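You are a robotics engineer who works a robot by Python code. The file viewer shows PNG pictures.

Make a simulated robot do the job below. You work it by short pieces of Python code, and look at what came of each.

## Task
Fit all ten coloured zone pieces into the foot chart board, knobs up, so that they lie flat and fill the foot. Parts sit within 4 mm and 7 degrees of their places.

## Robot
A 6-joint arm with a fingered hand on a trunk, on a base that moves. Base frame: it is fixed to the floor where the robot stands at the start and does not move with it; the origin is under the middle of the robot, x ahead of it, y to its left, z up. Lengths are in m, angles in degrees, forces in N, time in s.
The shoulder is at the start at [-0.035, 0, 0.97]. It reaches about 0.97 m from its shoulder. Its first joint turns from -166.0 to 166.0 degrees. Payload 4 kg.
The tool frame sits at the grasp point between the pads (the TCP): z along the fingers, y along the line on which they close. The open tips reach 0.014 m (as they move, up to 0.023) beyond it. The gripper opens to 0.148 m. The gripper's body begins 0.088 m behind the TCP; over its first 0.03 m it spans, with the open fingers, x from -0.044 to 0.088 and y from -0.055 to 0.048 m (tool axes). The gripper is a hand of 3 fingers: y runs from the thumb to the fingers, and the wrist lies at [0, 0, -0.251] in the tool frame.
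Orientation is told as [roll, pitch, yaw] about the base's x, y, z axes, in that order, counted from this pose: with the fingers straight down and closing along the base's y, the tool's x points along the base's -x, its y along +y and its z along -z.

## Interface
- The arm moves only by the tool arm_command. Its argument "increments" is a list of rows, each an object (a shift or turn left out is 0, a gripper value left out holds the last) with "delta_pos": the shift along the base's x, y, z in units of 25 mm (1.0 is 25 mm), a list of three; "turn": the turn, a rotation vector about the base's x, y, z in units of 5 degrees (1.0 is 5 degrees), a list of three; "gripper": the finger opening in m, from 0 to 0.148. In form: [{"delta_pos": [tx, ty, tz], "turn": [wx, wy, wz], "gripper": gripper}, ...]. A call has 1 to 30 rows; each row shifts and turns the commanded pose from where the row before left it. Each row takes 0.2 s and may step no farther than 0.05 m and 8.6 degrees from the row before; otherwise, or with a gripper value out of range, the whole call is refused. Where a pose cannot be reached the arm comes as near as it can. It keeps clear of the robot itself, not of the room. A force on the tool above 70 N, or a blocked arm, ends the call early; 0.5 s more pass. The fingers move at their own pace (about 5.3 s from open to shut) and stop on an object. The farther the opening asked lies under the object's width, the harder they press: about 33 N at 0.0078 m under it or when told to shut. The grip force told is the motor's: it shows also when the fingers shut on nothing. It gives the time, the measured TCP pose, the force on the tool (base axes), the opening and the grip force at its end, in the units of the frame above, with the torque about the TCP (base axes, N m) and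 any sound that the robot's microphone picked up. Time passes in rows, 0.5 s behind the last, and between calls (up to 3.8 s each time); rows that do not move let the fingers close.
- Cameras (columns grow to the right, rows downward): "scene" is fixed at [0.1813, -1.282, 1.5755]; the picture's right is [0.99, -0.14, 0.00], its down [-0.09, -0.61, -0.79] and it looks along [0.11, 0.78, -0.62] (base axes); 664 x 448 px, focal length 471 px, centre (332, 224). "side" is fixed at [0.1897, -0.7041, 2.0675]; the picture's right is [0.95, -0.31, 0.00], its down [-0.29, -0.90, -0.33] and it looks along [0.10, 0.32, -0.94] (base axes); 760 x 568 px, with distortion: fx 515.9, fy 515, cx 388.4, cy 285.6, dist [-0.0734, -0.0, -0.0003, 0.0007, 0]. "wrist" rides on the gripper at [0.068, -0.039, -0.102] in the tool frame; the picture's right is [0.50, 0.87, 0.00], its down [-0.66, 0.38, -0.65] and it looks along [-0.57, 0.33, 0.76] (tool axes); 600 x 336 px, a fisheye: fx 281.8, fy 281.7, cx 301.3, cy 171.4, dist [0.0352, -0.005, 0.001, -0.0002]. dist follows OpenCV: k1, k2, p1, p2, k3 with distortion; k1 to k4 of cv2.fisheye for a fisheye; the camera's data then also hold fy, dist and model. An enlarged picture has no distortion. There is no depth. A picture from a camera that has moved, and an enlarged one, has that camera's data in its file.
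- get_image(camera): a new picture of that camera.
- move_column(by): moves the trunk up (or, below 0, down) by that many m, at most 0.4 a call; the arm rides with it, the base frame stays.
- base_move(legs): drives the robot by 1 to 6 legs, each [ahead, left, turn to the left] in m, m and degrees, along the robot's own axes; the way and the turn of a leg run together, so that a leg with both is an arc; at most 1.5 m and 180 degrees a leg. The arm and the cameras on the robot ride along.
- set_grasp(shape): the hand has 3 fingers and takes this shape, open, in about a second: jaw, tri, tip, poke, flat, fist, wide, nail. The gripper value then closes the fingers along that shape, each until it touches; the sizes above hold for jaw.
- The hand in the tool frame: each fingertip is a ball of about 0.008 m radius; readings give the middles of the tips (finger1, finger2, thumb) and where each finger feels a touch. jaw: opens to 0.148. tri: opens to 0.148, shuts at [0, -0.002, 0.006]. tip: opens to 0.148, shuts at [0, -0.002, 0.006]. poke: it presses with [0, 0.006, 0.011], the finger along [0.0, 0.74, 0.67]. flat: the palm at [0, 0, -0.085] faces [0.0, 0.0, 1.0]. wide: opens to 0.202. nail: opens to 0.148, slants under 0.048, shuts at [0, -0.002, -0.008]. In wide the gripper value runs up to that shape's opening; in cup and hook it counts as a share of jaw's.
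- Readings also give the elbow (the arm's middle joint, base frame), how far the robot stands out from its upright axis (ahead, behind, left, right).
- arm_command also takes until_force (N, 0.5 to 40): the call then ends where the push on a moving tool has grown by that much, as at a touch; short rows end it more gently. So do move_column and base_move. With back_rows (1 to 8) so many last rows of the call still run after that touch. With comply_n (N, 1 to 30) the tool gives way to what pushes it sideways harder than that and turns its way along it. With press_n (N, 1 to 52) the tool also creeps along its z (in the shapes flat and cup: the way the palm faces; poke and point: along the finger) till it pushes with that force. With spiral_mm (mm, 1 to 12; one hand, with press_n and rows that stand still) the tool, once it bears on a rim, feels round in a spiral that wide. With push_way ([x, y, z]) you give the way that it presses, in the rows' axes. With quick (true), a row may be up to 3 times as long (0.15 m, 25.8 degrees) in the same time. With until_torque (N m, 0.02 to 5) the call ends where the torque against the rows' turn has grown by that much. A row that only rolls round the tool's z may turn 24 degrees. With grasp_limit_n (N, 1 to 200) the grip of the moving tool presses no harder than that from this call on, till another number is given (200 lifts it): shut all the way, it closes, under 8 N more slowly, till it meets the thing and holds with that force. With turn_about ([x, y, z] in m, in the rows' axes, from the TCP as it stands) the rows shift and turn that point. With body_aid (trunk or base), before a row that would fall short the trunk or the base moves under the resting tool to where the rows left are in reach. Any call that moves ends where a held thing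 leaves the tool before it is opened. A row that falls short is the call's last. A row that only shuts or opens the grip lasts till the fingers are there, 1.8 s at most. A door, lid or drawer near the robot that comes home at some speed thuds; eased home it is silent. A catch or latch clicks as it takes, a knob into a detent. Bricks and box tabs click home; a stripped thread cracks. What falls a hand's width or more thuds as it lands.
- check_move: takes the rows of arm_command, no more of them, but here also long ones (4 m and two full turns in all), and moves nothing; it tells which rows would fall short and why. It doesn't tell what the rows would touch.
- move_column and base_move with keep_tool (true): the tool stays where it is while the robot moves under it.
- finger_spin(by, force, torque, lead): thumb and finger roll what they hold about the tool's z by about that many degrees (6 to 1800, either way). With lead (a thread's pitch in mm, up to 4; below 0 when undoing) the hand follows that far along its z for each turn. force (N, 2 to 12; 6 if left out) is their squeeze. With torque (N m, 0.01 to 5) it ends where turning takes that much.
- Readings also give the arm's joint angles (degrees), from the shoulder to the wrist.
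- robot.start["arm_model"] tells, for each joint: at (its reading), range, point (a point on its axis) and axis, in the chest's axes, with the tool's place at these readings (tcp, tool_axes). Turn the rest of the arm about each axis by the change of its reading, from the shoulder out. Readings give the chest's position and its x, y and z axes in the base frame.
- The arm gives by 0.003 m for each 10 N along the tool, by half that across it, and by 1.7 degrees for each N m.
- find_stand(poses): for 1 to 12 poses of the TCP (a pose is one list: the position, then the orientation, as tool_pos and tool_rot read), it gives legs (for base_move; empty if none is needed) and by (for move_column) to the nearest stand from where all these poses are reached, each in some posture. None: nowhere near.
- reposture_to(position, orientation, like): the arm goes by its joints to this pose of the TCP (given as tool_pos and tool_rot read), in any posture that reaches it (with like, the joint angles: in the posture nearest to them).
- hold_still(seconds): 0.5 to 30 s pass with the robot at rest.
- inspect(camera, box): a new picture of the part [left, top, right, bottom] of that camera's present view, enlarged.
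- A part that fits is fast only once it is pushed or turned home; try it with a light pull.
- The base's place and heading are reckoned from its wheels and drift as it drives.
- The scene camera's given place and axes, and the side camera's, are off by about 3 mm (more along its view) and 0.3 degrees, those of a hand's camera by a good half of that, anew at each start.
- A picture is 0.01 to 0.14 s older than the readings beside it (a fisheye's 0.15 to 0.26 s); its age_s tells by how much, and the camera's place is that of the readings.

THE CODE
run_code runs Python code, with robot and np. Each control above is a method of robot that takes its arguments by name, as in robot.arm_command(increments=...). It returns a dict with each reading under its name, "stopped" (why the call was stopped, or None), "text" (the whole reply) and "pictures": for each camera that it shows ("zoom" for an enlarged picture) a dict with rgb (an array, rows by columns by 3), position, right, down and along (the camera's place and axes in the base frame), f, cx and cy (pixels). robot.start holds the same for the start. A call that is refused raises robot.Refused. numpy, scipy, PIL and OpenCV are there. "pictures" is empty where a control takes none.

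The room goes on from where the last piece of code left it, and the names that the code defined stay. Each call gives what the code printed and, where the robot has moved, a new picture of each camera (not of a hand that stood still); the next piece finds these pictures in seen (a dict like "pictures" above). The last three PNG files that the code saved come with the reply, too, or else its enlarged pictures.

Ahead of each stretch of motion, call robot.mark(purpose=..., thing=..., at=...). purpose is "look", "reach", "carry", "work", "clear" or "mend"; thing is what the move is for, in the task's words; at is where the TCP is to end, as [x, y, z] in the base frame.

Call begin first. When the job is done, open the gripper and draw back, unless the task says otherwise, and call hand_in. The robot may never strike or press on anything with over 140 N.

Request:
begin()

```text
The code runs in /workdir/runs/start0.
t: 0.0
tool_pos: [-0.1662, -0.2818, 1.1037]
tool_rot: [0.0, 0.0, 0.0]
wrist_force: [0.4, -0.2, 0.3]
moment: [0.01, 0.0, 0.02]
gripper_width: 0.1479
grasp_force: 0.0
shape: jaw
fingertips: [[0.0708, 0.041, 0.0062], [-0.0713, 0.0401, 0.0063], [0.0, -0.0816, 0.0056]]
joint angles: [126.4, -5.3, 0.0, 106.0, 9.6, 86.5, 142.4]
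elbow: [0.0392, -0.0001, 1.3401]
trunk travel left (down, up): [-0.119, 0.197]
robot x, y, heading: [-0.0002, 0.0006, -0.1]
stands out: [0.26, 0.317, 0.361, 0.373]
chest position: [-0.0646, 0.0003, 0.9768]
chest axes: [[0.9782, 0.0, -0.2077], [0.0, 1.0, 0.0], [0.2077, 0.0, 0.9782]]
at 0 s; pictures: scene, wrist, side
```

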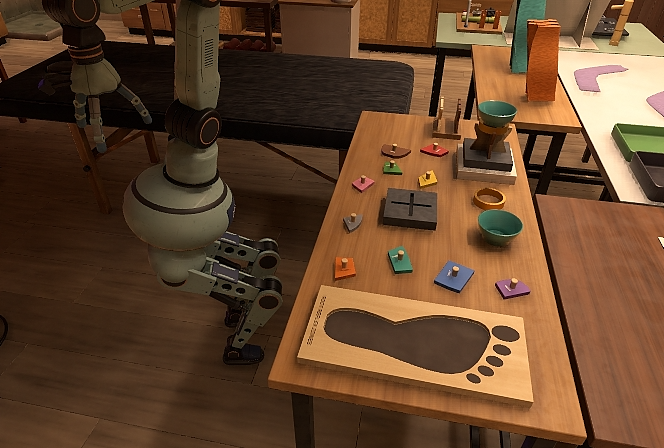

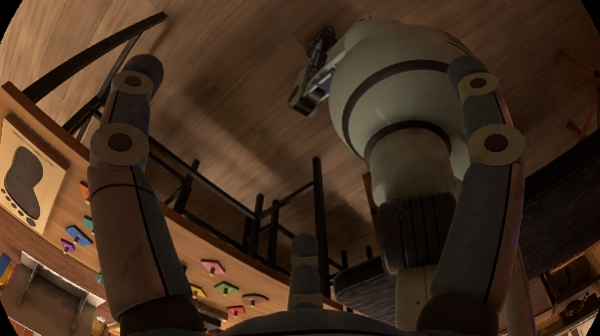

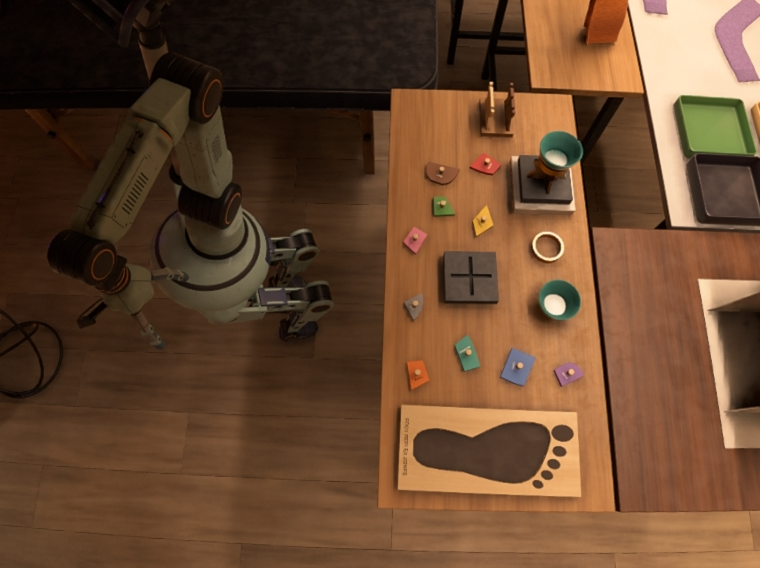

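```python
print(robot.start.keys())
for k,v in robot.start.items():
    if k not in('pictures','text'): print(k,v)
for c,p in robot.start['pictures'].items():
    print(c,{k:(v if k!='rgb' else v.shape) for k,v in p.items()})
r=robot.inspect(camera='side',box=[390,385,590,515])
z=r['pictures']['zoom'];print({k:(v if k!='rgb' else v.shape) for k,v in z.items()})
print(r['text'])
r=robot.inspect(camera='side',box=[390,280,590,410])
r=robot.inspect(camera='side',box=[390,140,550,270])
```

```text
dict_keys(['stopped', 'text', 't', 'tool_pos', 'tool_rot', 'wrist_force', 'moment', 'gripper_width', 'grasp_force', 'shape', 'fingertips', 'joint angles', 'elbow', 'trunk travel left (down, up)', 'robot x, y, heading', 'stands out', 'chest position', 'chest axes', 'pictures', 'arm_model'])
stopped None
t 0.0
tool_pos [-0.1662, -0.2818, 1.1037]
tool_rot [0.0, 0.0, 0.0]
wrist_force [0.4, -0.2, 0.3]
moment [0.01, 0.0, 0.02]
gripper_width 0.1479
grasp_force 0.0
shape jaw
fingertips [[0.0708, 0.041, 0.0062], [-0.0713, 0.0401, 0.0063], [0.0, -0.0816, 0.0056]]
joint angles [126.4, -5.3, 0.0, 106.0, 9.6, 86.5, 142.4]
elbow [0.0392, -0.0001, 1.3401]
trunk travel left (down, up) [-0.119, 0.197]
robot x, y, heading [-0.0002, 0.0006, -0.1]
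stands out [0.26, 0.317, 0.361, 0.373]
chest position [-0.0646, 0.0003, 0.9768]
chest axes [[0.9782, 0.0, -0.2077], [0.0, 1.0, 0.0], [0.2077, 0.0, 0.9782]]
arm_model {'at': [126.38, -5.26, 0.0, 105.98, 9.65, 86.51, 142.42], 'range': [[-164.0, 164.0], [-84.0, 118.0], [0.0, 0.0], [2.0, 147.0], [-164.0, 164.0], [-115.0, 115.0], [-172.0, 172.0]], 'point': [[0.03, 0.0, -0.1675], [0.03, 0.0, 0.0], [0.0361, 0.0083, 0.1118], [0.0279, -0.0029, 0.3763], [-0.0408, -0.096, 0.3931], [-0.1777, -0.2819, 0.3493], [-0.1632, -0.2819, 0.2809]], 'axis': [[0.0, 0.0, -1.0], [0.8051, -0.5932, 0.0], [0.0, 0.0, 0.0], [0.8051, -0.5932, 0.0], [-0.5828, -0.791, -0.1861], [0.7752, -0.6099, 0.1647], [0.2078, 0.0, -0.9782]], 'slides': [False, False, False, False, False, False, False], 'tcp': [-0.1257, -0.2819, 0.1041], 'tool_axes': [[-0.9782, 0.0001, -0.2078], [0.0001, 1.0, 0.0], [0.2078, 0.0, -0.9782]]}
scene {'position': array([ 0.1813, -1.282 ,  1.5755]), 'right': array([ 0.9895, -0.1443,  0.    ]), 'down': array([-0.089 , -0.6104, -0.7871]), 'along': array([ 0.1135,  0.7789, -0.6168]), 'f': 471.3, 'cx': 332.0, 'cy': 224.0, 'age_s': 0.057, 'rgb': (448, 664, 3)}
wrist {'position': array([-0.2332, -0.3216,  1.2065]), 'right': array([-4.989e-01,  8.666e-01,  6.000e-04]), 'down': array([0.6559, 0.3771, 0.6539]), 'along': array([ 0.5664,  0.3268, -0.7566]), 'f': 281.8, 'cx': 301.3, 'cy': 171.4, 'fy': 281.7, 'dist': array([ 0.0352, -0.005 ,  0.001 , -0.0002]), 'model': 'fisheye', 'age_s': 0.235, 'rgb': (336, 600, 3)}
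side {'position': array([ 0.1897, -0.7041,  2.0675]), 'right': array([ 0.9521, -0.3058,  0.    ]), 'down': array([-0.2885, -0.8981, -0.3318]), 'along': array([ 0.1015,  0.3159, -0.9433]), 'f': 515.9, 'cx': 388.4, 'cy': 285.6, 'fy': 515.0, 'dist': array([-0.0734, -0.    , -0.0003,  0.0007,  0.    ]), 'model': 'radial', 'age_s': 0.088, 'rgb': (568, 760, 3)}
{'position': array([ 0.1897, -0.7041,  2.0675]), 'right': array([ 0.9521, -0.3058,  0.    ]), 'down': array([-0.2885, -0.8981, -0.3318]), 'along': array([ 0.1015,  0.3159, -0.9433]), 'f': 1907.5, 'cx': -5.7, 'cy': -337.2, 'age_s': 0.088, 'rgb': (568, 760, 3)}
3.70 times; it has an f, cx and cy of its own
at 0 s; pictures: 002_zoom.png, 003_zoom.png, 004_zoom.png
```

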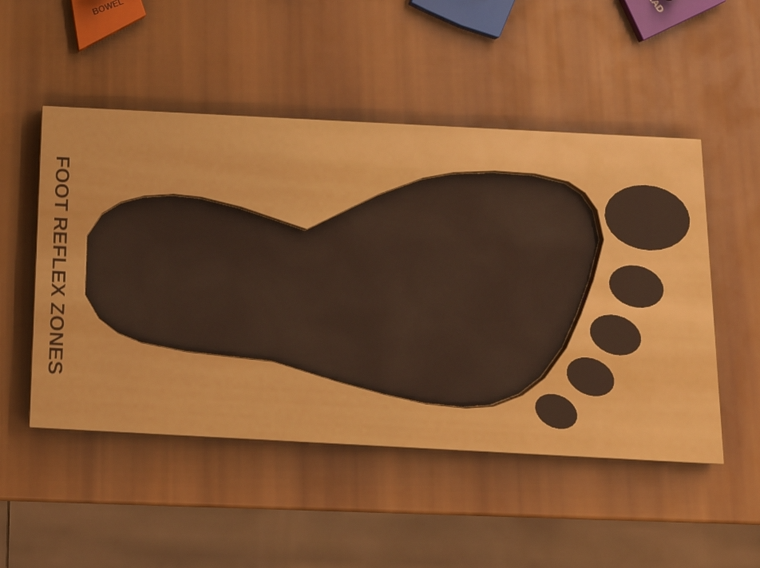

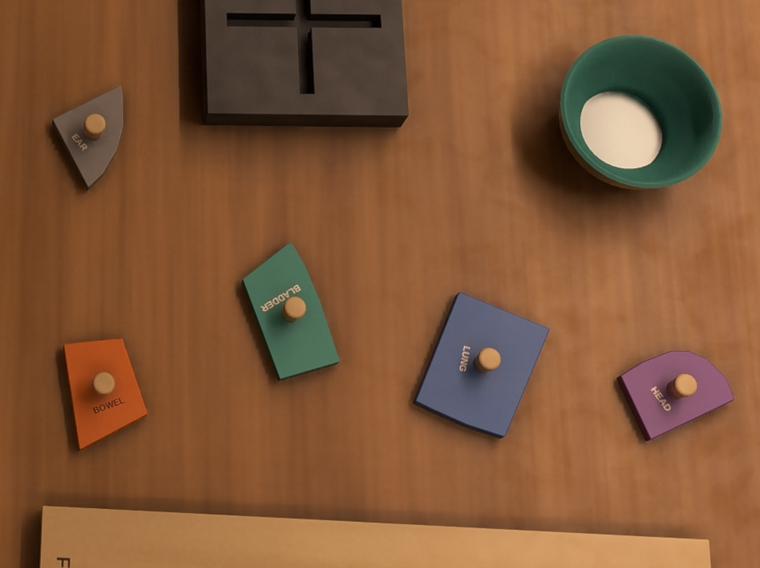

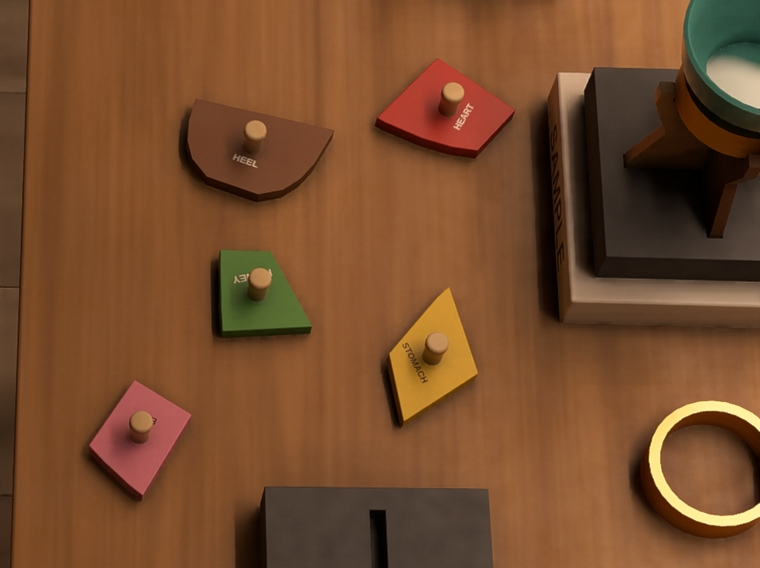

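```python
import cv2, pickle
from PIL import Image
def ray(p,u,v):
    u=np.asarray(u,float);v=np.asarray(v,float)
    fy=p.get('fy',p['f'])
    if 'dist' in p:
        K=np.array([[p['f'],0,p['cx']],[0,fy,p['cy']],[0,0,1.]])
        pts=np.stack([u.ravel(),v.ravel()],-1).reshape(-1,1,2)
        if p['model']=='fisheye': n=cv2.fisheye.undistortPoints(pts,K,np.array(p['dist']))
        else: n=cv2.undistortPoints(pts,K,np.array(p['dist']))
        x=n[:,0,0].reshape(u.shape);y=n[:,0,1].reshape(u.shape)
    else:
        x=(u-p['cx'])/p['f'];y=(v-p['cy'])/fy
    d=x[...,None]*p['right']+y[...,None]*p['down']+p['along']
    return d/np.linalg.norm(d,axis=-1,keepdims=True)
def onz(p,u,v,z):
    d=ray(p,u,v);t=(z-p['position'][2])/d[...,2]
    return p['position']+d*t[...,None]
def proj(p,P):
    P=np.asarray(P,float)-p['position']
    X=P@p['right'];Y=P@p['down'];Z=P@p['along']
    fy=p.get('fy',p['f'])
    if p.get('model')=='fisheye':
        r=np.hypot(X,Y);th=np.arctan2(r,Z);k=p['dist']
        td=th*(1+k[0]*th**2+k[1]*th**4+k[2]*th**6+k[3]*th**8)
        x=X/np.maximum(r,1e-9)*td;y=Y/np.maximum(r,1e-9)*td
    else:
        x=X/Z;y=Y/Z
        if 'dist' in p:
            k1,k2,p1,p2,k3=p['dist'];r2=x*x+y*y;s=1+k1*r2+k2*r2**2+k3*r2**3
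            x,y=x*s+2*p1*x*y+p2*(r2+2*x*x),y*s+p1*(r2+2*y*y)+2*p2*x*y
    return np.stack([x*p['f']+p['cx'],y*fy+p['cy']],-1)
def tri(obs):
    A=np.zeros((3,3));b=np.zeros(3)
    for p,u,v in obs:
        d=ray(p,u,v);M=np.eye(3)-np.outer(d,d);A+=M;b+=M@p['position']
    X=np.linalg.solve(A,b)
    return X,[np.round(proj(p,X)-[u,v],1) for p,u,v in obs]
S=robot.start['pictures']
side_px=dict(heel=(441,172),heart=(486,163),kidney=(443,206),stomach=(483,221),pink=(415,239),ear=(415,305),bowel=(417,374),bladder=(468,353),lung=(518,367),head=(569,374))
scene_px=dict(heel=(395,150),heart=(434,149),kidney=(393,167),stomach=(428,178),pink=(363,183),ear=(352,222),bowel=(344,267),bladder=(400,259),lung=(454,276),head=(513,288))
for k in side_px:
    print(k,tri([(S['side'],*side_px[k]),(S['scene'],*scene_px[k])]))
def zoom(cam,c,mag=6,n=1):
    H,W=S[cam]['rgb'].shape[:2]
    w=W/mag/2;h=H/mag/2
    ims=[]
    for i in range(n):
        z=robot.inspect(camera=cam,box=[c[0]-w,c[1]-h,c[0]+w,c[1]+h])['pictures']['zoom']
        ims.append(z['rgb'].astype(float))
    z=dict(z);z['rgb']=np.mean(ims,0)
    if n>1: print('noise',np.std(ims,0).mean())
    return z
Z={}
Z['side_b1']=zoom('side',(450,450),n=4)
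Z['side_b2']=zoom('side',(530,452),n=4)
Z['scene_b1']=zoom('scene',(355,330),mag=4.5,n=4)
Z['scene_b2']=zoom('scene',(470,355),mag=4.2,n=4)
def save(a,n): Image.fromarray(np.clip(a,0,255).astype(np.uint8)).save(n)
save(np.hstack([Z['side_b1']['rgb'],Z['side_b2']['rgb']]),'a.png')
save(np.hstack([Z['scene_b1']['rgb'],Z['scene_b2']['rgb']]),'b.png')
```

```text
heel (array([ 0.55919801, -0.0291623 ,  0.85296444]), [array([ 0.9, -0.2]), array([-0.8,  0.1])])
heart (array([ 0.68451599, -0.0388021 ,  0.85217734]), [array([-0.,  0.]), array([ 0., -0.])])
kidney (array([ 0.52787555, -0.12961963,  0.85466233]), [array([ 0.8, -0.2]), array([-0.7,  0.1])])
stomach (array([ 0.61168709, -0.20321975,  0.8554183 ]), [array([ 0.5, -0.1]), array([-0.5,  0. ])])
pink (array([ 0.42610316, -0.19639167,  0.8517258 ]), [array([ 0.4, -0.1]), array([-0.4,  0. ])])
ear (array([ 0.36670014, -0.36477899,  0.84983584]), [array([-0.4,  0.1]), array([ 0.4, -0.1])])
bowel (array([ 0.31727962, -0.52917496,  0.85502728]), [array([ 0.3, -0.1]), array([-0.3,  0. ])])
bladder (array([ 0.44911495, -0.51845378,  0.85213237]), [array([-0.1,  0. ]), array([ 0.1, -0. ])])
lung (array([ 0.55191157, -0.58715473,  0.85030635]), [array([ 0.1, -0. ]), array([-0.1, -0. ])])
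head (array([ 0.66201094, -0.64139798,  0.85180925]), [array([ 0.3, -0. ]), array([-0.4,  0. ])])
noise 0.6028154301524036
noise 0.603546737956964
noise 0.6069125643723575
noise 0.6072764922353546
at 0 s; pictures: a.png, b.png
```

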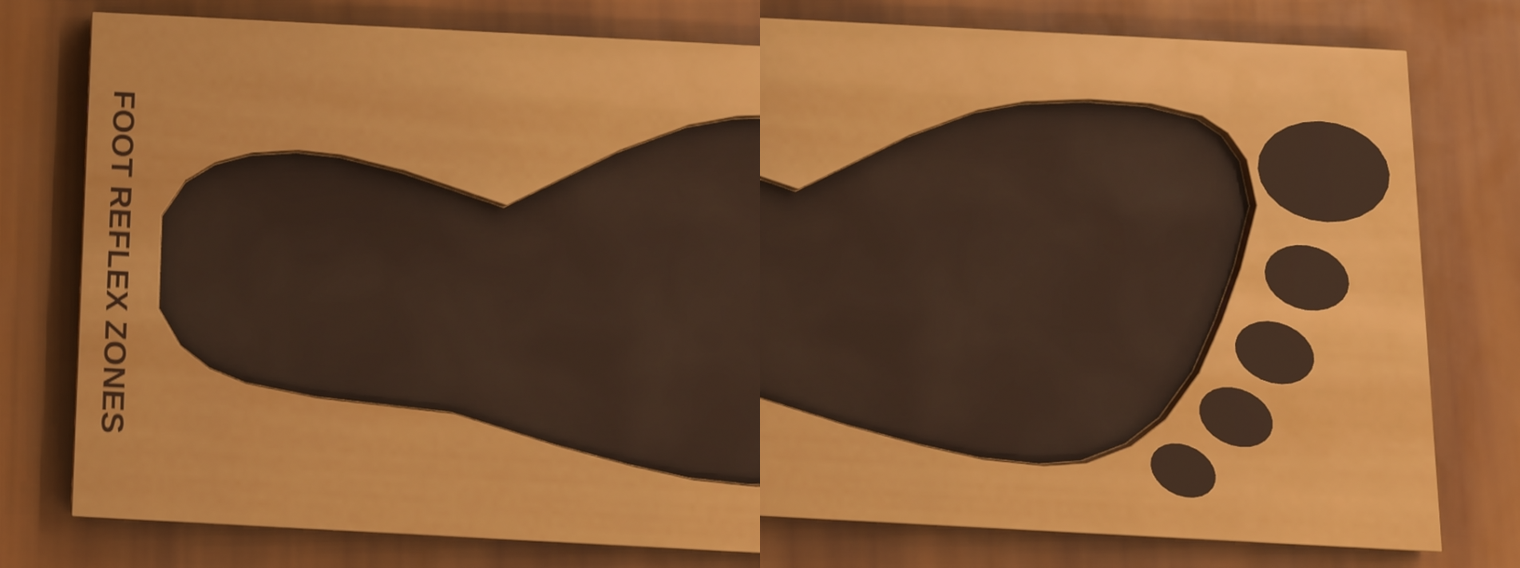

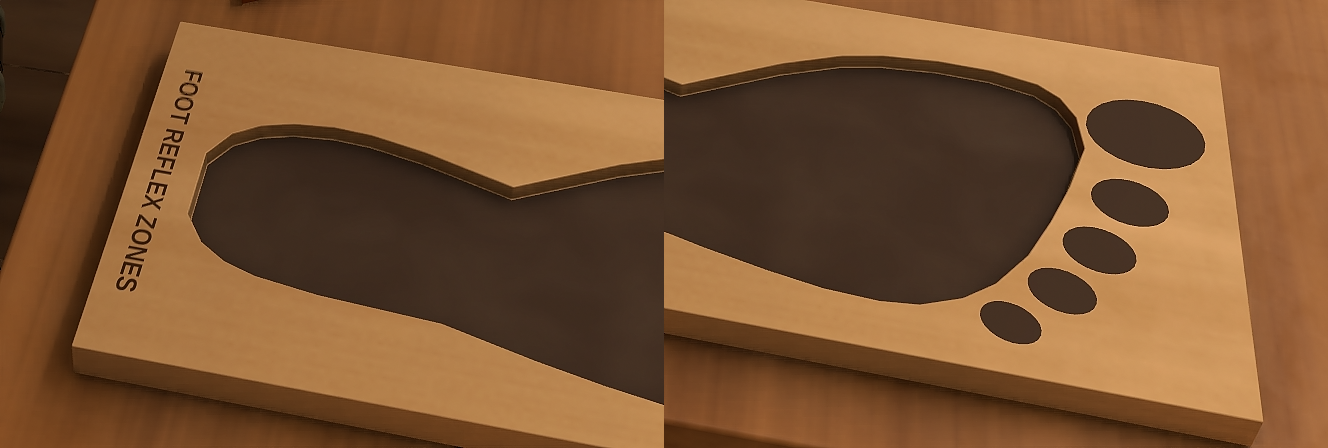

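```python
names=list(side_px)
for k in names:
    Z['side_'+k]=zoom('side',side_px[k],mag=10,n=1)
    Z['scene_'+k]=zoom('scene',scene_px[k],mag=10,n=1)
print({k:(v if k!='rgb' else v.shape) for k,v in Z['side_heel'].items()})
def crop(a,w,h):
    H,W=a.shape[:2];return a[H//2-h//2:H//2+h//2,W//2-w//2:W//2+w//2]
save(np.vstack([np.hstack([crop(Z['side_'+k]['rgb'],400,400) for k in names[i:i+5]]) for i in (0,5)]),'a.png')
save(np.vstack([np.hstack([crop(Z['scene_'+k]['rgb'],420,400) for k in names[i:i+5]]) for i in (0,5)]),'b.png')
z=zoom('scene',(335,322),mag=12);z2=zoom('scene',(478,330),mag=12)
save(np.hstack([z['rgb'],z2['rgb']])*1.3,'c.png')
```

```text
{'position': array([ 0.1897, -0.7041,  2.0675]), 'right': array([ 0.9521, -0.3058,  0.    ]), 'down': array([-0.2885, -0.8981, -0.3318]), 'along': array([ 0.1015,  0.3159, -0.9433]), 'f': 5080.3, 'cx': -141.5, 'cy': 1410.8, 'age_s': 0.088, 'rgb': (568, 760, 3)}
at 0 s; pictures: a.png, c.png
```

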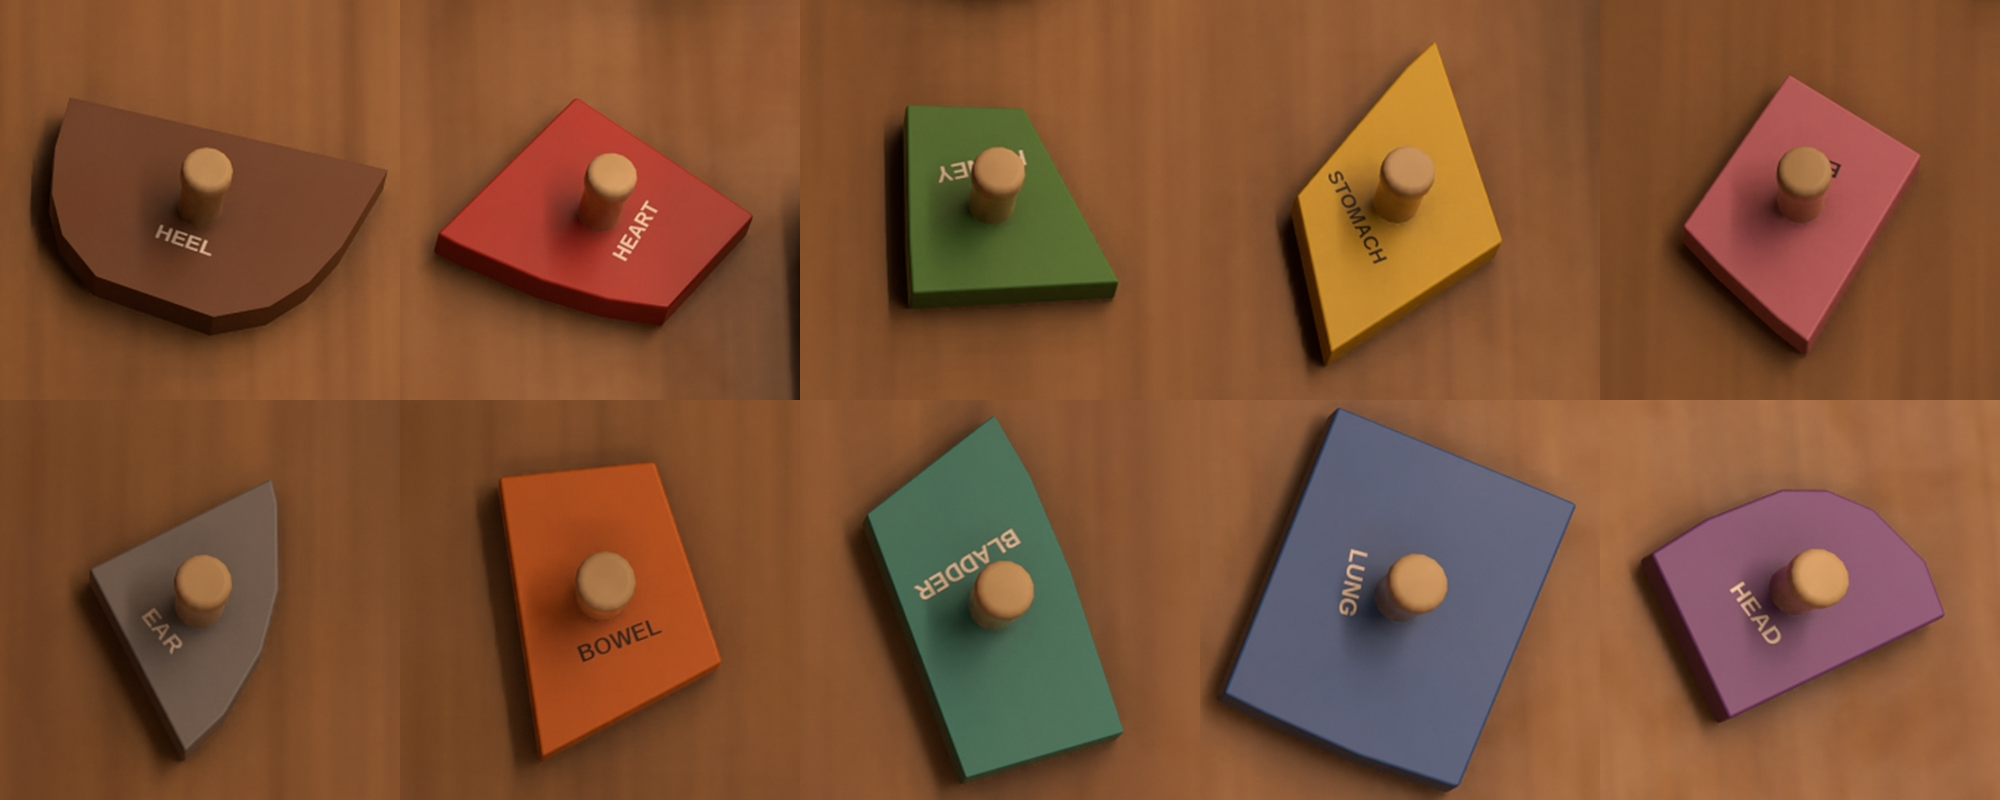

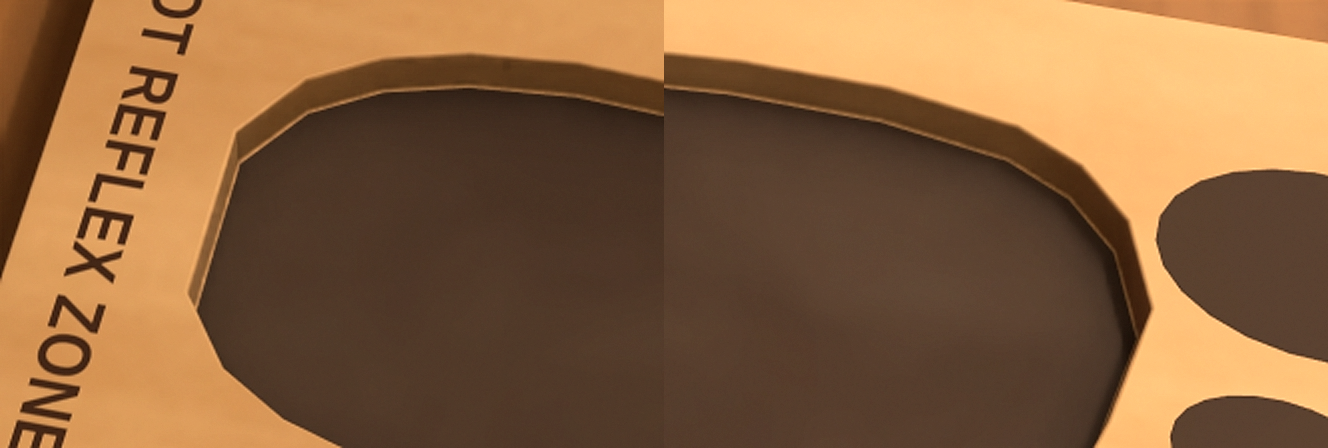

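View /workdir/runs/start0/b.png

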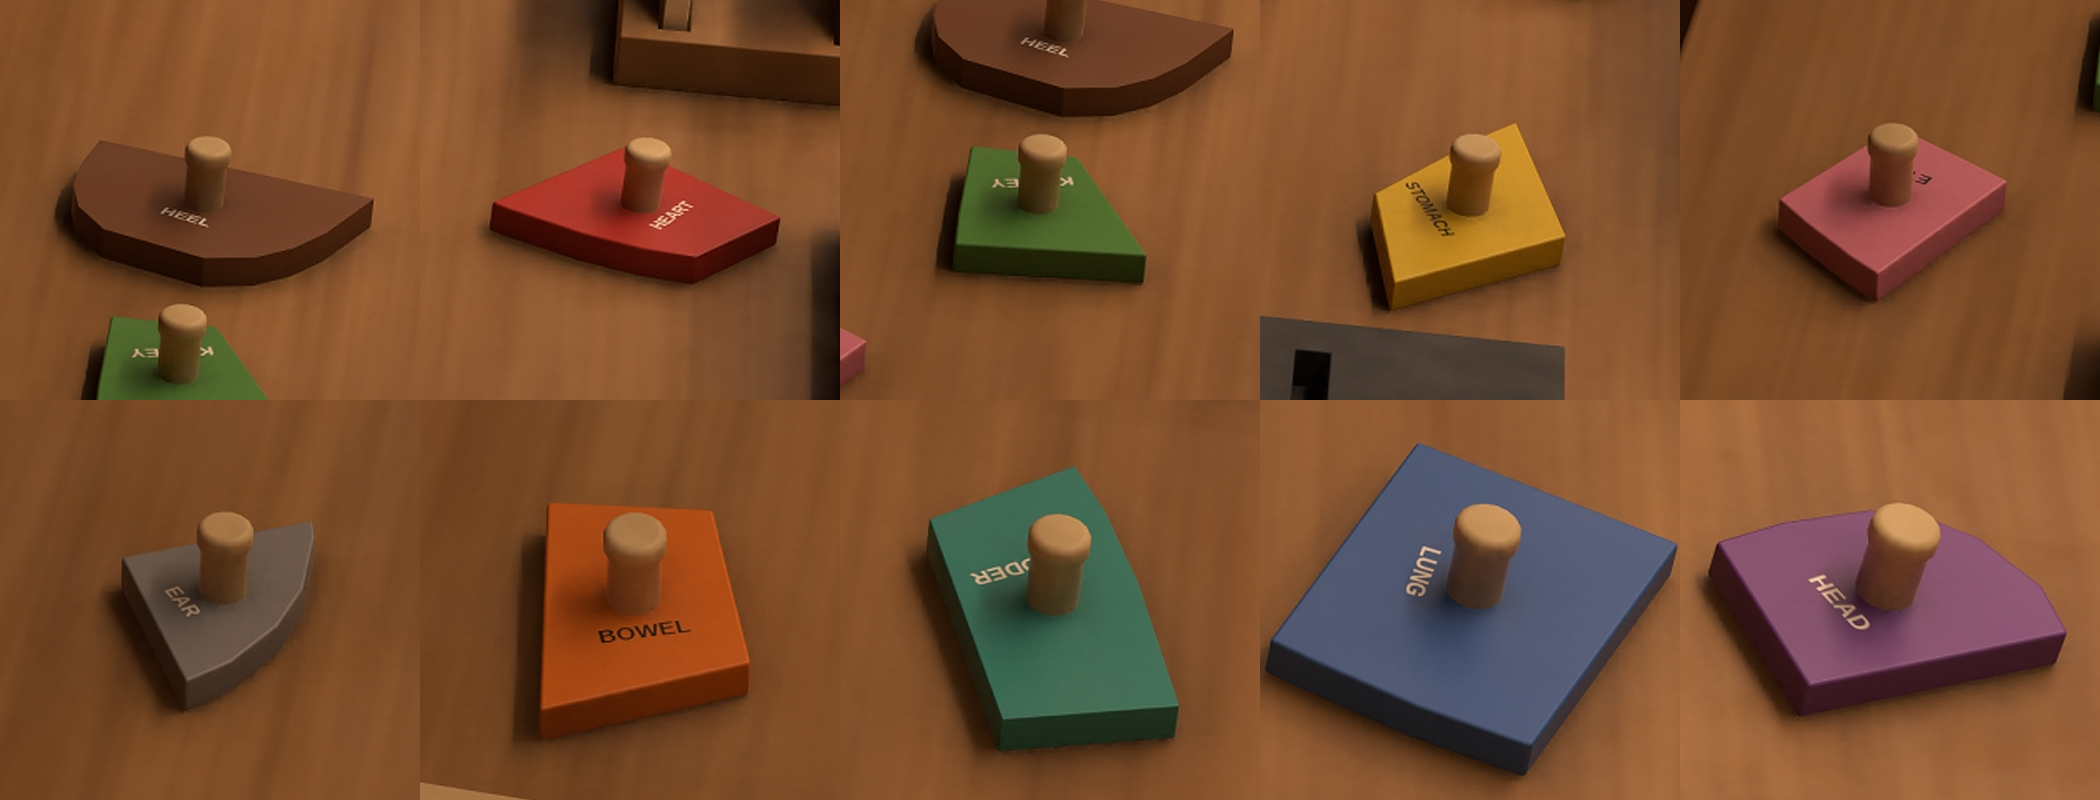

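```python
from scipy.optimize import least_squares
from scipy.spatial.transform import Rotation as Rot
def sm(k,x,y):
    i=names.index(k);return (x-400*(i%5)+180,y-400*(i//5)+84)
def cm(k,x,y):
    i=names.index(k);return (x-420*(i%5)+122,y-400*(i//5)+24)
cor={'heel':[((70,98),(100,140)),((387,171),(373,199)),((213,317),(203,258)),((97,276),(101,229))],
'heart':[((752,215),(779,218)),((667,307),(697,257)),((439,235),(492,203))],
'kidney':[((908,106),(972,147)),((1117,282),(1146,255)),((912,292),(955,244))],
'stomach':[((1436,42),(1516,124)),((1501,240),(1564,236)),((1331,353),(1394,282)),((1298,198),(1376,194))],
'pink':[((1920,155),(2005,181)),((1808,342),(1876,273)),((1685,228),(1779,201))],
'ear':[((272,480),(312,522)),((186,751),(186,681)),((92,571),(122,559))],
'bowel':[((502,479),(549,503)),((654,463),(712,511)),((720,661),(749,661)),((542,756),(541,709))],
'bladder':[((995,416),(1074,466)),((1122,732),(1178,706)),((966,777),(1002,719)),((868,515),(929,520))],
'lung':[((1339,407),(1418,443)),((1575,504),(1677,544)),((1458,785),(1531,745)),((1226,693),(1271,640))],
'head':[((1653,555),(1717,544)),((1944,614),(2066,632)),((1730,716),(1806,685))]}
PC=[]
for k in names:
    for a,b in cor[k]:
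        o=[(Z['side_'+k],*sm(k,*a)),(Z['scene_'+k],*cm(k,*b))];PC.append(o)
        X,e=tri(o);print(k,X.round(4),e)
BC=[[(Z['side_b1'],93,12),(Z['scene_b1'],181,22)],[(Z['side_b1'],72,515),(Z['scene_b1'],72,346)],
[(Z['side_b2'],1406-760,51),(Z['scene_b2'],1219-664,67)],[(Z['side_b2'],1441-760,551),(Z['scene_b2'],1263-664,421)],
[(Z['side_b1'],506,205),(Z['scene_b1'],513,187)]]
for o in BC: X,e=tri(o);print('board',X.round(4),e)
kn={'heel':((207,169),(208,149)),'heart':((612,174),(648,150)),'kidney':((998,169),(1042,148)),'stomach':((1408,169),(1476,148)),'pink':((1804,169),(1893,138)),'ear':((203,580),(225,528)),'bowel':((605,579),(635,532)),'bladder':((1003,588),(1059,533)),'lung':((1419,582),(1488,523)),'head':((1820,577),(1904,522))}
for k in names:
    X,e=tri([(Z['side_'+k],*sm(k,*kn[k][0])),(Z['scene_'+k],*cm(k,*kn[k][1]))]);print('knob',k,X.round(4),e)
```

```text
heel [0.5352 0.0125 0.8536] [array([ 5. , -1.1]), array([-4.6,  0.3])]
heel [ 0.6107 -0.0359  0.8531] [array([ 4.8, -1. ]), array([-4.5,  0.4])]
heel [ 0.5493 -0.0646  0.8536] [array([ 4.5, -0.9]), array([-4.3,  0.3])]
heel [ 0.523  -0.0429  0.8537] [array([ 3. , -0.6]), array([-2.9,  0.1])]
heart [ 0.7256 -0.0557  0.8516] [array([ 4.6, -0.9]), array([-4.3,  0.4])]
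heart [ 0.692  -0.0762  0.8521] [array([ 5.2, -1. ]), array([-4.9,  0.5])]
heart [ 0.6396 -0.0356  0.8527] [array([ 4.2, -0.8]), array([-4. ,  0.3])]
kidney [ 0.5138 -0.0945  0.8534] [array([ 4.4, -0.9]), array([-4.3,  0.2])]
kidney [ 0.5492 -0.1612  0.8534] [array([ 5.2, -1. ]), array([-5.1,  0.4])]
kidney [ 0.4962 -0.1473  0.8534] [array([ 4.4, -0.9]), array([-4.3,  0.2])]
stomach [ 0.6393 -0.161   0.8524] [array([ 4.3, -0.8]), array([-4.2,  0.3])]
stomach [ 0.6341 -0.2209  0.8526] [array([ 4.2, -0.7]), array([-4.1,  0.3])]
stomach [ 0.5794 -0.2381  0.8537] [array([ 4.4, -0.8]), array([-4.4,  0.3])]
stomach [ 0.5874 -0.1934  0.8535] [array([ 4.7, -0.9]), array([-4.6,  0.3])]
pink [ 0.4595 -0.1946  0.8538] [array([ 3.7, -0.8]), array([-3.7,  0.1])]
pink [ 0.4146 -0.2358  0.8546] [array([ 3.3, -0.7]), array([-3.4,  0.1])]
pink [ 0.3948 -0.1956  0.8539] [array([ 3.6, -0.8]), array([-3.6,  0.1])]
ear [ 0.3951 -0.3422  0.8542] [array([ 3.7, -0.8]), array([-3.9,  0.1])]
ear [ 0.3521 -0.4019  0.8547] [array([ 3.3, -0.8]), array([-3.6,  0.1])]
ear [ 0.3448 -0.3511  0.8547] [array([ 3. , -0.7]), array([-3.2,  0. ])]
bowel [ 0.3044 -0.495   0.8551] [array([ 2.5, -0.6]), array([-2.9, -0. ])]
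bowel [ 0.3405 -0.5024  0.8545] [array([ 3.3, -0.8]), array([-3.8,  0.1])]
bowel [ 0.3398 -0.5518  0.8547] [array([ 3.2, -0.7]), array([-3.7,  0.1])]
bowel [ 0.2926 -0.5599  0.8548] [array([ 2.9, -0.7]), array([-3.4,  0. ])]
bladder [ 0.4649 -0.4763  0.8543] [array([ 2.6, -0.5]), array([-2.9,  0. ])]
bladder [ 0.4665 -0.5581  0.8539] [array([ 3. , -0.5]), array([-3.5,  0.1])]
bladder [ 0.427  -0.5568  0.8542] [array([ 2.6, -0.5]), array([-3.,  0.])]
bladder [ 0.4268 -0.4899  0.8542] [array([ 2.4, -0.5]), array([-2.8,  0. ])]
lung [ 0.556  -0.5397  0.8531] [array([ 2.5, -0.4]), array([-2.9,  0.1])]
lung [ 0.6015 -0.5794  0.8529] [array([ 2.9, -0.3]), array([-3.3,  0.1])]
lung [ 0.548  -0.6332  0.853 ] [array([ 2.4, -0.3]), array([-2.8,  0. ])]
lung [ 0.5033 -0.596   0.8538] [array([ 2. , -0.3]), array([-2.4, -0. ])]
head [ 0.6324 -0.621   0.8526] [array([ 2.1, -0.2]), array([-2.5,  0. ])]
head [ 0.6943 -0.656   0.8523] [array([ 2.7, -0.2]), array([-3.3,  0.1])]
head [ 0.634  -0.6626  0.8524] [array([ 1.1, -0.2]), array([-1.4, -0.1])]
board [ 0.2596 -0.5869  0.8647] [array([ 1.6, -0.4]), array([-1.5,  0. ])]
board [ 0.194  -0.7593  0.8648] [array([ 0.9, -0.3]), array([-0.9, -0. ])]
board [ 0.6386 -0.7299  0.863 ] [array([ 1.7, -0.1]), array([-1.5,  0. ])]
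board [ 0.5731 -0.9023  0.8629] [array([ 1.2, -0. ]), array([-1.2, -0. ])]
board [ 0.3884 -0.705   0.8643] [array([ 1.5, -0.3]), array([-1.5,  0. ])]
knob heel [ 0.5579 -0.0307  0.8719] [array([ 4.7, -1. ]), array([-4.4,  0.3])]
knob heart [ 0.6851 -0.0422  0.8712] [array([ 4.5, -0.9]), array([-4.3,  0.4])]
knob kidney [ 0.5252 -0.1288  0.8721] [array([ 4.6, -0.9]), array([-4.4,  0.3])]
knob stomach [ 0.6117 -0.2021  0.872 ] [array([ 4.8, -0.9]), array([-4.7,  0.4])]
knob pink [ 0.426  -0.1972  0.8727] [array([ 4.4, -0.9]), array([-4.3,  0.2])]
knob ear [ 0.3675 -0.3672  0.8739] [array([ 3.8, -0.9]), array([-4.1,  0.1])]
knob bowel [ 0.3182 -0.528   0.8742] [array([ 3.3, -0.8]), array([-3.8,  0.1])]
knob bladder [ 0.4477 -0.5198  0.8736] [array([ 3.6, -0.6]), array([-4.1,  0.2])]
knob lung [ 0.5517 -0.5874  0.8736] [array([ 2.4, -0.3]), array([-2.8,  0. ])]
knob head [ 0.6608 -0.6396  0.8734] [array([ 2.1, -0.2]), array([-2.5,  0. ])]
at 0 s; pictures: none, as the robot has not moved
```

```python
def adj(p,c):
    q=dict(p);R=Rot.from_rotvec(c[3:6]).as_matrix()
    M=np.array([p['right'],p['down'],p['along']]).T
    U,_,Vt=np.linalg.svd(M);M=R@U@Vt
    q['position']=p['position']+c[:3];q['right'],q['down'],q['along']=M.T
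    return q
def res(x):
    cs,cc=x[:6],x[6:12];zp,zb=x[12:14];r=[]
    for L,z in((PC,zp),(BC,zb)):
        for o in L:
            a=onz(adj(o[0][0],cs),o[0][1],o[0][2],z);b=onz(adj(o[1][0],cc),o[1][1],o[1][2],z)
            r+=list((a-b)[:2]/0.0004)
    for c in(cs,cc): r+=list(c[:3]/0.003)+list(c[3:]/np.radians(0.25))
    return np.array(r)
x0=np.zeros(14);x0[12:]=.854,.864
sol=least_squares(res,x0,x_scale=1e-3);print(sol.x.round(4),np.std(sol.fun[:-12]))
print(np.sqrt(np.diag(np.linalg.inv(sol.jac.T@sol.jac))).round(4))
CAL={'side':sol.x[:6],'scene':sol.x[6:12]};ZP,ZB=sol.x[12:]
def cam(k): return adj(Z[k],CAL[k.split('_')[0]])
# thickness
def height_below(p,top,bot,z):
    T=onz(p,*top,z);zs=np.linspace(z-0.04,z+0.04,801)
    e=[np.linalg.norm(proj(p,[T[0],T[1],q])-bot) for q in zs];return zs[np.argmin(e)]-z,min(e)
for k,a,b in [('bowel',(749,661),(747,693)),('bowel',(541,709),(541,740)),('bladder',(1178,706),(1175,737)),('lung',(1531,745),(1525,775)),('head',(2066,632),(2056,663)),('kidney',(1146,255),(1143,282))]:
    print(k,height_below(cam('scene_'+k),cm(k,*a),cm(k,*b),ZP))
print('board',height_below(cam('scene_b1'),(72,346),(75,372),ZB),height_below(cam('scene_b1'),(513,187),(512,200),ZB))
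zz=adj(z,CAL['scene']);print('pocket',height_below(zz,(470,54),(470,88),ZB),height_below(zz,(236,131),(240,165),ZB))
for k in names:
    X,e=tri([(cam('side_'+k),*sm(k,*kn[k][0])),(cam('scene_'+k),*cm(k,*kn[k][1]))]);print('knob',k,X.round(4),e)
p=cam('scene_lung');d=np.dot(np.array([.5517,-.5874,.865])-p['position'],p['along']);print('knob dia',57*d/p['f'],68*d/p['f'])
for u,v in [(379,508),(391,89),(615,511),(573,95)]: print('table',onz(S['side'],u,v,.843))
```

```text
[ 1.100e-03 -8.000e-04  2.000e-04  2.000e-04  2.000e-04 -5.000e-04
 -1.100e-03  8.000e-04 -2.000e-04  2.000e-04 -3.300e-03  1.900e-03
  8.571e-01  8.671e-01] 0.6827372596268116
[0.0025 0.0028 0.0027 0.0024 0.0024 0.0029 0.0025 0.0028 0.0027 0.0009
 0.0009 0.0029 0.006  0.006 ]
bowel (np.float64(-0.009700000000000042), np.float64(0.48060502012738116))
bowel (np.float64(-0.009399999999999964), np.float64(0.31959737714589576))
bladder (np.float64(-0.009399999999999964), np.float64(1.6227998106140407))
lung (np.float64(-0.008900000000000019), np.float64(1.2798851642596163))
head (np.float64(-0.009199999999999986), np.float64(1.5447880415887225))
kidney (np.float64(-0.009099999999999997), np.float64(0.06977967754400634))
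board (np.float64(-0.017100000000000004), np.float64(1.2053732612859214)) (np.float64(-0.008399999999999963), np.float64(0.6894143774579264))
pocket (np.float64(-0.008399999999999963), np.float64(1.1245543643954878)) (np.float64(-0.008399999999999963), np.float64(3.8323393309262848))
knob heel [ 0.5567 -0.0333  0.8757] [array([-0.1,  0. ]), array([ 0.1, -0. ])]
knob heart [ 0.6832 -0.0454  0.8759] [array([-0.2,  0. ]), array([ 0.1, -0. ])]
knob kidney [ 0.5242 -0.131   0.8756] [array([ 0.1, -0. ]), array([-0.1,  0. ])]
knob stomach [ 0.6103 -0.2044  0.8761] [array([ 0.6, -0.1]), array([-0.5,  0.1])]
knob pink [ 0.4255 -0.1989  0.8756] [array([ 0.1, -0. ]), array([-0.1,  0. ])]
knob ear [ 0.3673 -0.3684  0.8764] [array([ 0.2, -0.1]), array([-0.2,  0. ])]
knob bowel [ 0.3182 -0.5289  0.8765] [array([ 0.4, -0.1]), array([-0.4,  0. ])]
knob bladder [ 0.4473 -0.5208  0.8767] [array([ 0.5, -0.1]), array([-0.6,  0.1])]
knob lung [ 0.5509 -0.5884  0.8774] [array([-0.5,  0.1]), array([ 0.5, -0.1])]
knob head [ 0.6594 -0.6405  0.8778] [array([-0.6,  0. ]), array([ 0.7, -0.1])]
knob dia 0.012345600301982626 0.01472808457078629
table [ 0.141722   -0.78504448  0.843     ]
table [0.51646224 0.28850669 0.843     ]
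table [ 0.64008237 -0.95908048  0.843     ]
table [1.02435277 0.10906472 0.843     ]
at 0 s; pictures: none, as the robot has not moved
```

```python
from scipy.ndimage import map_coordinates, gaussian_filter1d
poly_px={'heel':[(70,98),(387,171),(337,250),(303,286),(265,308),(213,317),(97,276),(62,234),(52,196),(56,148)],
'heart':[(576,98),(752,215),(667,307),(608,299),(541,280),(439,235)],
'kidney':[(908,106),(1022,108),(1117,282),(912,292)],
'stomach':[(1436,42),(1501,240),(1331,353),(1298,198),(1408,67)],
'pink':[(1790,75),(1920,155),(1808,342),(1685,228)],
'ear':[(272,480),(277,510),(278,585),(260,652),(222,716),(186,751),(92,571)],
'bowel':[(502,479),(654,463),(720,661),(542,756)],
'bladder':[(995,416),(1030,475),(1072,574),(1122,732),(966,777),(868,515)],
'lung':[(1339,407),(1575,504),(1458,785),(1360,755),(1226,693)],
'head':[(1653,555),(1708,518),(1783,490),(1828,491),(1872,509),(1925,561),(1944,614),(1730,716)]}
poly={k:np.array([onz(cam('side_'+k),*sm(k,*a),ZP)[:2] for a in poly_px[k]]) for k in names}
def topview(p,c,half,z,res=0.0002,ang=0):
    if np.isscalar(half): half=(half,half)
    nx=int(2*half[0]/res);ny=int(2*half[1]/res)
    xs=(np.arange(nx)-nx/2)*res;ys=-(np.arange(ny)-ny/2)*res
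    X,Y=np.meshgrid(xs,ys);ca,sa=np.cos(ang),np.sin(ang)
    P=np.stack([c[0]+ca*X-sa*Y,c[1]+sa*X+ca*Y,np.full_like(X,z)],-1)
    uv=proj(p,P).astype(np.float32)
    im=cv2.remap(p['rgb'].astype(np.float32),uv[...,0],uv[...,1],cv2.INTER_CUBIC)
    def topx(Q):
        Q=np.asarray(Q)[...,:2]-np.asarray(c)[:2]
        return np.stack([(ca*Q[...,0]+sa*Q[...,1])/res+nx/2,-(-sa*Q[...,0]+ca*Q[...,1])/res+ny/2],-1)
    return np.clip(im,0,255).astype(np.uint8).copy(),topx
def drawp(im,pts,col=(0,255,255),closed=True):
    cv2.polylines(im,[np.round(np.asarray(pts)*16).astype(np.int32)],closed,col,1,cv2.LINE_AA,4)
def centroid(P):
    x,y=P.T;x1,y1=np.roll(x,-1),np.roll(y,-1);c=x*y1-x1*y;A=c.sum()/2
    return np.array([((x+x1)*c).sum(),((y+y1)*c).sum()])/(6*A),A
knob={k:tri([(cam('side_'+k),*sm(k,*kn[k][0])),(cam('scene_'+k),*cm(k,*kn[k][1]))])[0] for k in names}
for k in names: print(k,centroid(poly[k]),((centroid(poly[k])[0]-knob[k][:2])*1000).round(1))
for c,fn in(('side','a.png'),('scene','b.png')):
    T=[]
    for k in names:
        im,f=topview(cam(c+'_'+k),knob[k],0.056,ZP,res=0.00028)
        for q in f(poly[k]): cv2.circle(im,tuple(np.round(q*16).astype(int)),40,(0,255,255),1,cv2.LINE_AA,4)
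        T.append(im)
    save(np.vstack([np.hstack(T[:5]),np.hstack(T[5:])]),fn)
bc=np.array([onz(adj(o[0][0],CAL['side']),o[0][1],o[0][2],ZB)[:2] for o in BC[:4]])
BO=bc.mean(0);v=bc[2]+bc[3]-bc[0]-bc[1];BA=np.arctan2(v[1],v[0]);print(BO,np.degrees(BA),np.linalg.norm(bc[2]-bc[0]),np.linalg.norm(bc[3]-bc[1]),np.linalg.norm(bc[1]-bc[0]),np.linalg.norm(bc[3]-bc[2]))
Z['side_b']=zoom('side',(483,452),mag=5,n=3)
im,f=topview(cam('side_b'),BO,(0.2,0.095),ZB,res=0.0002,ang=BA);save(im*1.3,'c.png')
```

```text
heel (array([ 0.55630686, -0.03382584]), np.float64(-0.004100708471400084)) [-0.4 -0.5]
heart (array([ 0.68291369, -0.04573046]), np.float64(-0.0031653526173218392)) [-0.3 -0.4]
kidney (array([ 0.52402427, -0.13168763]), np.float64(-0.0022899927314396357)) [-0.2 -0.7]
stomach (array([ 0.61020684, -0.20490047]), np.float64(-0.0026261154268965997)) [-0.1 -0.5]
pink (array([ 0.42560341, -0.19959629]), np.float64(-0.0023356020077229256)) [ 0.1 -0.7]
ear (array([ 0.36722561, -0.36892255]), np.float64(-0.0017770376577496416)) [-0.1 -0.5]
bowel (array([ 0.31829271, -0.52923908]), np.float64(-0.0023613817781178853)) [ 0.  -0.4]
bladder (array([ 0.44770916, -0.52104277]), np.float64(-0.0030260474411600707)) [ 0.4 -0.2]
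lung (array([ 0.55119165, -0.58821972]), np.float64(-0.004536369905811577)) [0.3 0.2]
head (array([ 0.66026677, -0.64014877]), np.float64(-0.0023889212731291465)) [0.8 0.3]
[ 0.41592717 -0.74503734] -20.689103626031105 0.40371396093271034 0.4037120287854005 0.1841060596726764 0.18382653034451857
noise 0.5370141053800653
at 0 s; pictures: a.png, b.png, c.png
```

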